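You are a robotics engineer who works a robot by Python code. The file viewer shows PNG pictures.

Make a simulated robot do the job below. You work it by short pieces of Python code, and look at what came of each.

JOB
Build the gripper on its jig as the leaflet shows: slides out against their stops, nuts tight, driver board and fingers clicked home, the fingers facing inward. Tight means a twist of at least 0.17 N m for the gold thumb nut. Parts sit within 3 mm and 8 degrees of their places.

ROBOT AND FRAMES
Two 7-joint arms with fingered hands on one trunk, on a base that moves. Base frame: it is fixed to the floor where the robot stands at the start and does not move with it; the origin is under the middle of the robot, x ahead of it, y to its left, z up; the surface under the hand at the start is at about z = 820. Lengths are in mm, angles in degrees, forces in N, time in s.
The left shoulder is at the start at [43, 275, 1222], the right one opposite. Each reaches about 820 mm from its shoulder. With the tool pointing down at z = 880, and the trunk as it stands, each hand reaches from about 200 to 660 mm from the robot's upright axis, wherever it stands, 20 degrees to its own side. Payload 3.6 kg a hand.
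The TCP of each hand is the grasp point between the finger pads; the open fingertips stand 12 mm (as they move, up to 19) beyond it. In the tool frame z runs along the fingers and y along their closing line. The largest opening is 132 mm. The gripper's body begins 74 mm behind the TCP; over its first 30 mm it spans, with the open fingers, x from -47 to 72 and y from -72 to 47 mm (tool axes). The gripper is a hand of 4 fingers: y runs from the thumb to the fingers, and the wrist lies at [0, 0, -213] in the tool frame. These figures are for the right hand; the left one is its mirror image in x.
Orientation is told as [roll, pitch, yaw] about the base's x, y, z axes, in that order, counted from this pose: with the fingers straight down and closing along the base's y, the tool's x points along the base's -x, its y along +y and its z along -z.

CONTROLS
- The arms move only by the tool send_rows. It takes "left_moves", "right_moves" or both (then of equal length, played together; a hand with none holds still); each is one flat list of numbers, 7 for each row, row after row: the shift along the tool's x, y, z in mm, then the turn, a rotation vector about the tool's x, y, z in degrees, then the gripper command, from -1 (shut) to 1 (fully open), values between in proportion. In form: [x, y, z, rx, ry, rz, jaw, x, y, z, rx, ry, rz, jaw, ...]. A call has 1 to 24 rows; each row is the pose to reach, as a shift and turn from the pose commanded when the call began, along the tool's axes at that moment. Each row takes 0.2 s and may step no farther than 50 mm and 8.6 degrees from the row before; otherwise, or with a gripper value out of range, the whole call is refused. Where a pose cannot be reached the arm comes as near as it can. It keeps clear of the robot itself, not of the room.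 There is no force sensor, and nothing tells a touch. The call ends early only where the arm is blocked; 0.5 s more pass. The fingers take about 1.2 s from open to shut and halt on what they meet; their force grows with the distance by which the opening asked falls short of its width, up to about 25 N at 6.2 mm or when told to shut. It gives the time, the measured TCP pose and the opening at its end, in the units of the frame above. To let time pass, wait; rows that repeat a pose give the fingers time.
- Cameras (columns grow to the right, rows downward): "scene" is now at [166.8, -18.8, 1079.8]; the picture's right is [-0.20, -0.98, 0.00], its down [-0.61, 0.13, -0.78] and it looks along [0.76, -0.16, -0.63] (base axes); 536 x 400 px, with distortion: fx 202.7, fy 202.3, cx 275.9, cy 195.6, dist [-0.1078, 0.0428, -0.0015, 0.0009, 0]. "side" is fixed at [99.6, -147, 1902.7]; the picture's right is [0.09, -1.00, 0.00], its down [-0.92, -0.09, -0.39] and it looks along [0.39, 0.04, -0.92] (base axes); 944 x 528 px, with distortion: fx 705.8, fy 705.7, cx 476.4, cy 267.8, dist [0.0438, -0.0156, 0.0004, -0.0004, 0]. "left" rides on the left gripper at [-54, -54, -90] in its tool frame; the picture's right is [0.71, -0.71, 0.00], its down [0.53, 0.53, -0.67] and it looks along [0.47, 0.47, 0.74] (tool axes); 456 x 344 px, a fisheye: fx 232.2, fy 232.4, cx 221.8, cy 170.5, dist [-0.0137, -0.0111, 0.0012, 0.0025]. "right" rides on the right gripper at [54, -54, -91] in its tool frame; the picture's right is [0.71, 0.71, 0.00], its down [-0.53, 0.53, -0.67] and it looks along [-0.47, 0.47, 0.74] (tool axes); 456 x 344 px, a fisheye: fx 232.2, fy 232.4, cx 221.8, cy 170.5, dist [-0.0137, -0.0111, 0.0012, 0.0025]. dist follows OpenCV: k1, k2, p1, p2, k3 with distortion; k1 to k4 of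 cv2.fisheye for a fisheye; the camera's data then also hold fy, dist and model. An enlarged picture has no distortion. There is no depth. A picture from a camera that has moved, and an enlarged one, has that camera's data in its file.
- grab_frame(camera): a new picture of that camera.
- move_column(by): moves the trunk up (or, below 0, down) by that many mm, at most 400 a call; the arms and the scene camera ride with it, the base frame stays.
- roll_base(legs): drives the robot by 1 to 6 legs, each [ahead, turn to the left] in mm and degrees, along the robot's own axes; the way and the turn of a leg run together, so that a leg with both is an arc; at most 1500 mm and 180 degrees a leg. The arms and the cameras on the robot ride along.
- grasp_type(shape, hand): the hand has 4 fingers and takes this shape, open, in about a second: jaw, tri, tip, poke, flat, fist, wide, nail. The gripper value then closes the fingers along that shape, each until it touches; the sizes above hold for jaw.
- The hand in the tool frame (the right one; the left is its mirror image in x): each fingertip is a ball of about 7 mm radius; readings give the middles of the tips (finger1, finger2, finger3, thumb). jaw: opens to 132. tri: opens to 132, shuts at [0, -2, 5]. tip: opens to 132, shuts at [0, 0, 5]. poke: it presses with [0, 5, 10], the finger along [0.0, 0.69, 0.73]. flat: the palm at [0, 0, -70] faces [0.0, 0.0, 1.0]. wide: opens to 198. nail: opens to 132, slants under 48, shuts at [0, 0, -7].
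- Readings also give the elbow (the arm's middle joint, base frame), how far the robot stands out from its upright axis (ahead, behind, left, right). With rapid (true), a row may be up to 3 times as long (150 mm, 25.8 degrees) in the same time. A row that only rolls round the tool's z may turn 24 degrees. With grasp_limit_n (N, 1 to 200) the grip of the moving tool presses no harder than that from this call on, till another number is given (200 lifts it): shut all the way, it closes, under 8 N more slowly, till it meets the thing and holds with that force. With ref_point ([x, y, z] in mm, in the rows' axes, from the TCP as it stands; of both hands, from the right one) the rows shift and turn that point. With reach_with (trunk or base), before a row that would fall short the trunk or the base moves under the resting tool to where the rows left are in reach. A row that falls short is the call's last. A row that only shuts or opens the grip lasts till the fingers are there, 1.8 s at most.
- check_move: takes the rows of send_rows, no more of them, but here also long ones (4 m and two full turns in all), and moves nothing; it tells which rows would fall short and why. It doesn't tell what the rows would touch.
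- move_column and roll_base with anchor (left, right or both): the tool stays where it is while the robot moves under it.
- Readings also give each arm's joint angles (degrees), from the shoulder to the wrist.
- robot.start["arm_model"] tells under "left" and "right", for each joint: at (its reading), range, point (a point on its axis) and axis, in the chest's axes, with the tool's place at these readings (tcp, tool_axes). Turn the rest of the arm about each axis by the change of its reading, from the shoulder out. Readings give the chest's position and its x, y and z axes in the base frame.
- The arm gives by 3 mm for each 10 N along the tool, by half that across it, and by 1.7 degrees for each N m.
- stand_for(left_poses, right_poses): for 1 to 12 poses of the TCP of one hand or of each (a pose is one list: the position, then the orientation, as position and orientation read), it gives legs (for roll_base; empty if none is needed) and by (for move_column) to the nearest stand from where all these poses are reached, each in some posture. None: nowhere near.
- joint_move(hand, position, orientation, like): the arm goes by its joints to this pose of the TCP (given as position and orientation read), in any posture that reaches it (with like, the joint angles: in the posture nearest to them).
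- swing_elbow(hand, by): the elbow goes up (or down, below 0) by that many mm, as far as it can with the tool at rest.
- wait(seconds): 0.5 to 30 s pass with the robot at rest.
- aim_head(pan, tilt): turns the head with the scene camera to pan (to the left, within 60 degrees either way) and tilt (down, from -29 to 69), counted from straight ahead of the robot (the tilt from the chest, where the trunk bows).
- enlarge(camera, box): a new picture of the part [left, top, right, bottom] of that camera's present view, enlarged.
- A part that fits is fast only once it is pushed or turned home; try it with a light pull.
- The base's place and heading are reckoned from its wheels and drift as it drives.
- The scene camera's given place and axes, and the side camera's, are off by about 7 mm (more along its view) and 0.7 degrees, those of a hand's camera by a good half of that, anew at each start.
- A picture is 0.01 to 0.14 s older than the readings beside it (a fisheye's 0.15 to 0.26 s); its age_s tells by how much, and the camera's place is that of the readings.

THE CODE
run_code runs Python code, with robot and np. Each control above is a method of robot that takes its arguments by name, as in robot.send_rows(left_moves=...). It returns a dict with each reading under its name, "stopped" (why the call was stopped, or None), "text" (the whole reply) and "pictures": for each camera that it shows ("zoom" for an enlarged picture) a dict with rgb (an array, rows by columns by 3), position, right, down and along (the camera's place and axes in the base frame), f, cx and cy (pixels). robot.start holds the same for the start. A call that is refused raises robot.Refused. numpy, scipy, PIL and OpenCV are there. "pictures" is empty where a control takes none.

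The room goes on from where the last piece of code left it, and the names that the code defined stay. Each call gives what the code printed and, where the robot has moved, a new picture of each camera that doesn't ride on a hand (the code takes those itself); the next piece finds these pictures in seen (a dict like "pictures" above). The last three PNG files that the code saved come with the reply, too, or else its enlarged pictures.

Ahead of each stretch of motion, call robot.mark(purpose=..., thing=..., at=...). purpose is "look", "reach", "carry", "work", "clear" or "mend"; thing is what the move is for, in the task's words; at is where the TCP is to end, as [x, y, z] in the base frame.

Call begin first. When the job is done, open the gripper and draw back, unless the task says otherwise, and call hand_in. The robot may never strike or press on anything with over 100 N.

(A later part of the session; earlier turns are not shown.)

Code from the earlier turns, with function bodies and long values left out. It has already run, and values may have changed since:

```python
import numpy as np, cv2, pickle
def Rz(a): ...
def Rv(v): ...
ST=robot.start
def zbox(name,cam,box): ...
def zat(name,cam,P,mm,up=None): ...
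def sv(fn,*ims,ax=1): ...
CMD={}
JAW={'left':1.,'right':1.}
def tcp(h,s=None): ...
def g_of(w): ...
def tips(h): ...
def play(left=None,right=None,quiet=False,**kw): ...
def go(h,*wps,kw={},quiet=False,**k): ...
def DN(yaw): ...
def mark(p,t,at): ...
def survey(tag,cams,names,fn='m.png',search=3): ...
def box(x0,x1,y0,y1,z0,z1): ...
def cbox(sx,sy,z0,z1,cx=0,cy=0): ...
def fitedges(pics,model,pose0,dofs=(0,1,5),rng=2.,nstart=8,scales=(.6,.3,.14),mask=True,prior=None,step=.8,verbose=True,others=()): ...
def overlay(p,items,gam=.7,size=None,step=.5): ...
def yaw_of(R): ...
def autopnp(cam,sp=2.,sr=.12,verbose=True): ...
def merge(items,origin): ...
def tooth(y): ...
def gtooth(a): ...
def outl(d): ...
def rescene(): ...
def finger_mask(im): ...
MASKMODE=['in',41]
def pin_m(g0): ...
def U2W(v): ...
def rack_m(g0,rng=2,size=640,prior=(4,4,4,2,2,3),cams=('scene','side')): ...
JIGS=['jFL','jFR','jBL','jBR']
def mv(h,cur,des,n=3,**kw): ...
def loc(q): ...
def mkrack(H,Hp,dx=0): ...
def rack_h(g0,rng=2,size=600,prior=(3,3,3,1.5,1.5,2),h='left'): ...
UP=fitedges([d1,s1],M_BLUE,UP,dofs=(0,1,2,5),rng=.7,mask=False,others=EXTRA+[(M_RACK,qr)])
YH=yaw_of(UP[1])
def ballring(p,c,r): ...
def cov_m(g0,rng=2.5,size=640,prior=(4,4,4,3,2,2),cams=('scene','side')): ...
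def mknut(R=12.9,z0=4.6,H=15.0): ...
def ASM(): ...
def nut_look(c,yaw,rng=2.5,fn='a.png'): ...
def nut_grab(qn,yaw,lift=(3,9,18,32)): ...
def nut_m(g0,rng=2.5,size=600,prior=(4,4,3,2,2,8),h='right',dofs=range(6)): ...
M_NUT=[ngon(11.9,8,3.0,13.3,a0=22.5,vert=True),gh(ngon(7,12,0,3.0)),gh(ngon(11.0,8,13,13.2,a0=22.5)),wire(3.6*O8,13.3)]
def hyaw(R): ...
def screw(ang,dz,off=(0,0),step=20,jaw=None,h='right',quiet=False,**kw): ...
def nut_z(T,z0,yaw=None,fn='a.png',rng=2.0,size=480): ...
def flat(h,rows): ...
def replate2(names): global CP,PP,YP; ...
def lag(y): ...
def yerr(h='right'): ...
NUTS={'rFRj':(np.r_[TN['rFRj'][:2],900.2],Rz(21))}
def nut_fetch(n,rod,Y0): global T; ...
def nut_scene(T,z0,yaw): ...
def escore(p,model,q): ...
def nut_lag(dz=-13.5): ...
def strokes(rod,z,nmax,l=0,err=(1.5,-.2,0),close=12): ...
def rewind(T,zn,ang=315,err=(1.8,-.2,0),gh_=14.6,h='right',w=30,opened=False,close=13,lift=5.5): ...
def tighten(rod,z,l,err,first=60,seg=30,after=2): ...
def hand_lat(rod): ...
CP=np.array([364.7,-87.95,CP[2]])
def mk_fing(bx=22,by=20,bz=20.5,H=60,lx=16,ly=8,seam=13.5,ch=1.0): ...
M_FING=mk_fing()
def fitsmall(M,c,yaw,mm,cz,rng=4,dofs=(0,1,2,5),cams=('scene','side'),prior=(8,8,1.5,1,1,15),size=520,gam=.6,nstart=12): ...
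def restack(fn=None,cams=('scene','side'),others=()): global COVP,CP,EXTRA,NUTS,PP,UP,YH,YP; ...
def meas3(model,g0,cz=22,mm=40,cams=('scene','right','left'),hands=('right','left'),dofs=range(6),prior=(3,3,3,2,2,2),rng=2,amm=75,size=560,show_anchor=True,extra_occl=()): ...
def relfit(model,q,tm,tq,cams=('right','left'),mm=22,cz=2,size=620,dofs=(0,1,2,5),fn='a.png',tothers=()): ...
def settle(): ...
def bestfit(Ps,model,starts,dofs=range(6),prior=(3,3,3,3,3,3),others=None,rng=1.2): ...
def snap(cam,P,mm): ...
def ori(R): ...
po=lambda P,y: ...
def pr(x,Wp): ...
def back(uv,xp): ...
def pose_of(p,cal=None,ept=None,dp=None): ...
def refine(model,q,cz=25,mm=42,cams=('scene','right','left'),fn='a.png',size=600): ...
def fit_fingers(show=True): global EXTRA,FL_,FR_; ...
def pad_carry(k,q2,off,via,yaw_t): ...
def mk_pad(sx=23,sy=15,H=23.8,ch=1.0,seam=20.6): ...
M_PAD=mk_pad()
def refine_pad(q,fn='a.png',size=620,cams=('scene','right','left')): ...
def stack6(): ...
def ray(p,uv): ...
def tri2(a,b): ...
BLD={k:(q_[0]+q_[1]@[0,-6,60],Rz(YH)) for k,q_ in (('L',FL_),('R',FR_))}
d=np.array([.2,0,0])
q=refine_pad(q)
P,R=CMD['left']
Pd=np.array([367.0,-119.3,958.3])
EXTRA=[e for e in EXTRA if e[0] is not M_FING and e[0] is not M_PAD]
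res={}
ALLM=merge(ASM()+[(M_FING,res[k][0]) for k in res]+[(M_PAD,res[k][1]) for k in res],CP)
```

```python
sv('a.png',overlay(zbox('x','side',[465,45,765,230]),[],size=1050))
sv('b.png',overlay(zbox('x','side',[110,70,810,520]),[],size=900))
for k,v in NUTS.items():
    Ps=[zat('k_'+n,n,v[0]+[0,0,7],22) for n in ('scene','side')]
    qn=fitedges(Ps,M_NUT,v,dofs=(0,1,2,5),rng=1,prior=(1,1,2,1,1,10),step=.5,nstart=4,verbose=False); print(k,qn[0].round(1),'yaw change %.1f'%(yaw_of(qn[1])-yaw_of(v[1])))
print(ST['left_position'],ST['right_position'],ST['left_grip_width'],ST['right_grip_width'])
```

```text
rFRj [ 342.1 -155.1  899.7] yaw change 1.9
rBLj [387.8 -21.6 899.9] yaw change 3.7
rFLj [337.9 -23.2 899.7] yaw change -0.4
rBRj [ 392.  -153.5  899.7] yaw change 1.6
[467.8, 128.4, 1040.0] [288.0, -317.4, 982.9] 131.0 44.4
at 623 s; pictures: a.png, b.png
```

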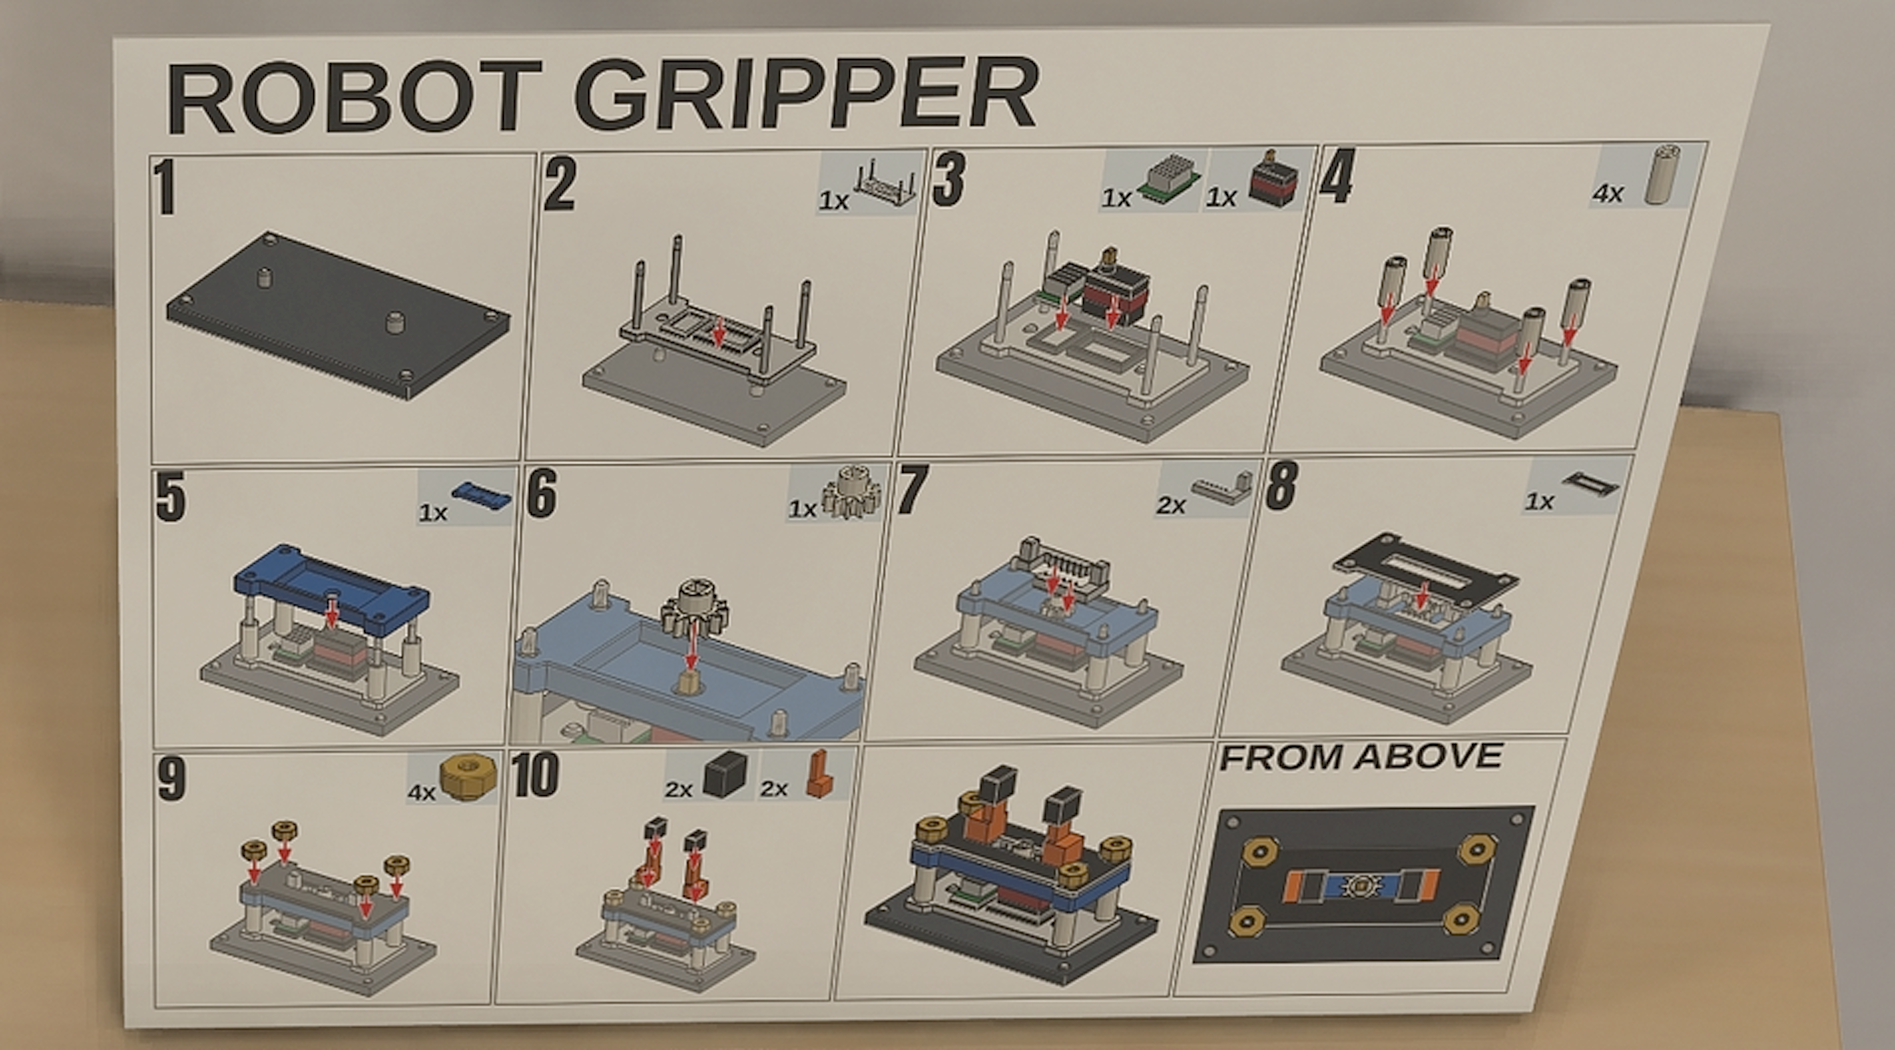

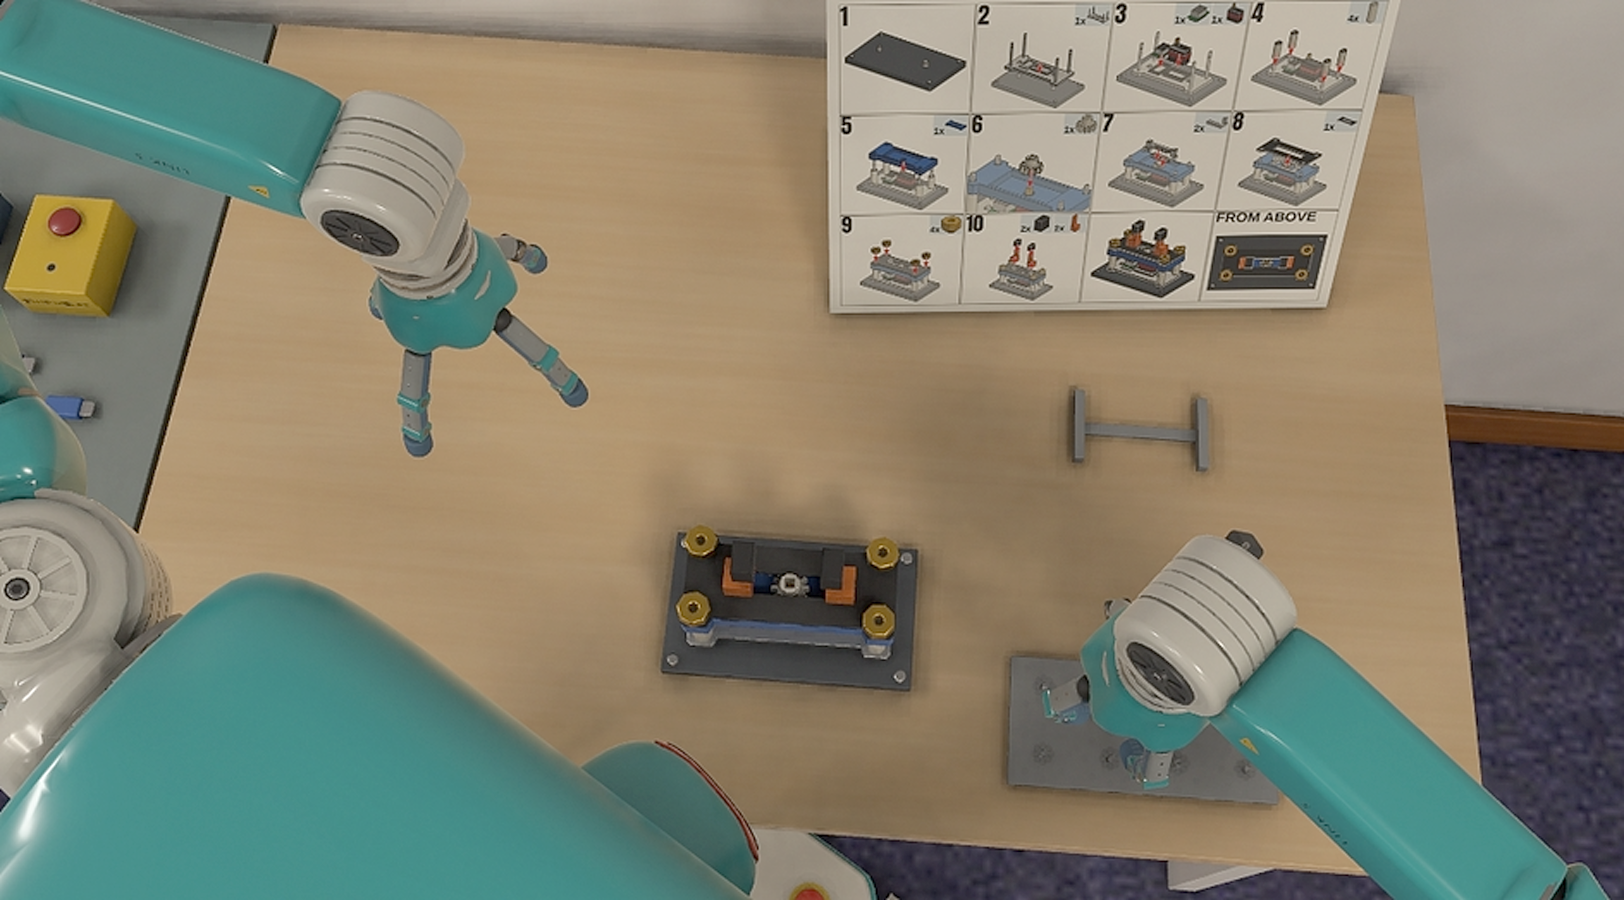

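Request:
hand_in()

```text
Handed in.
```

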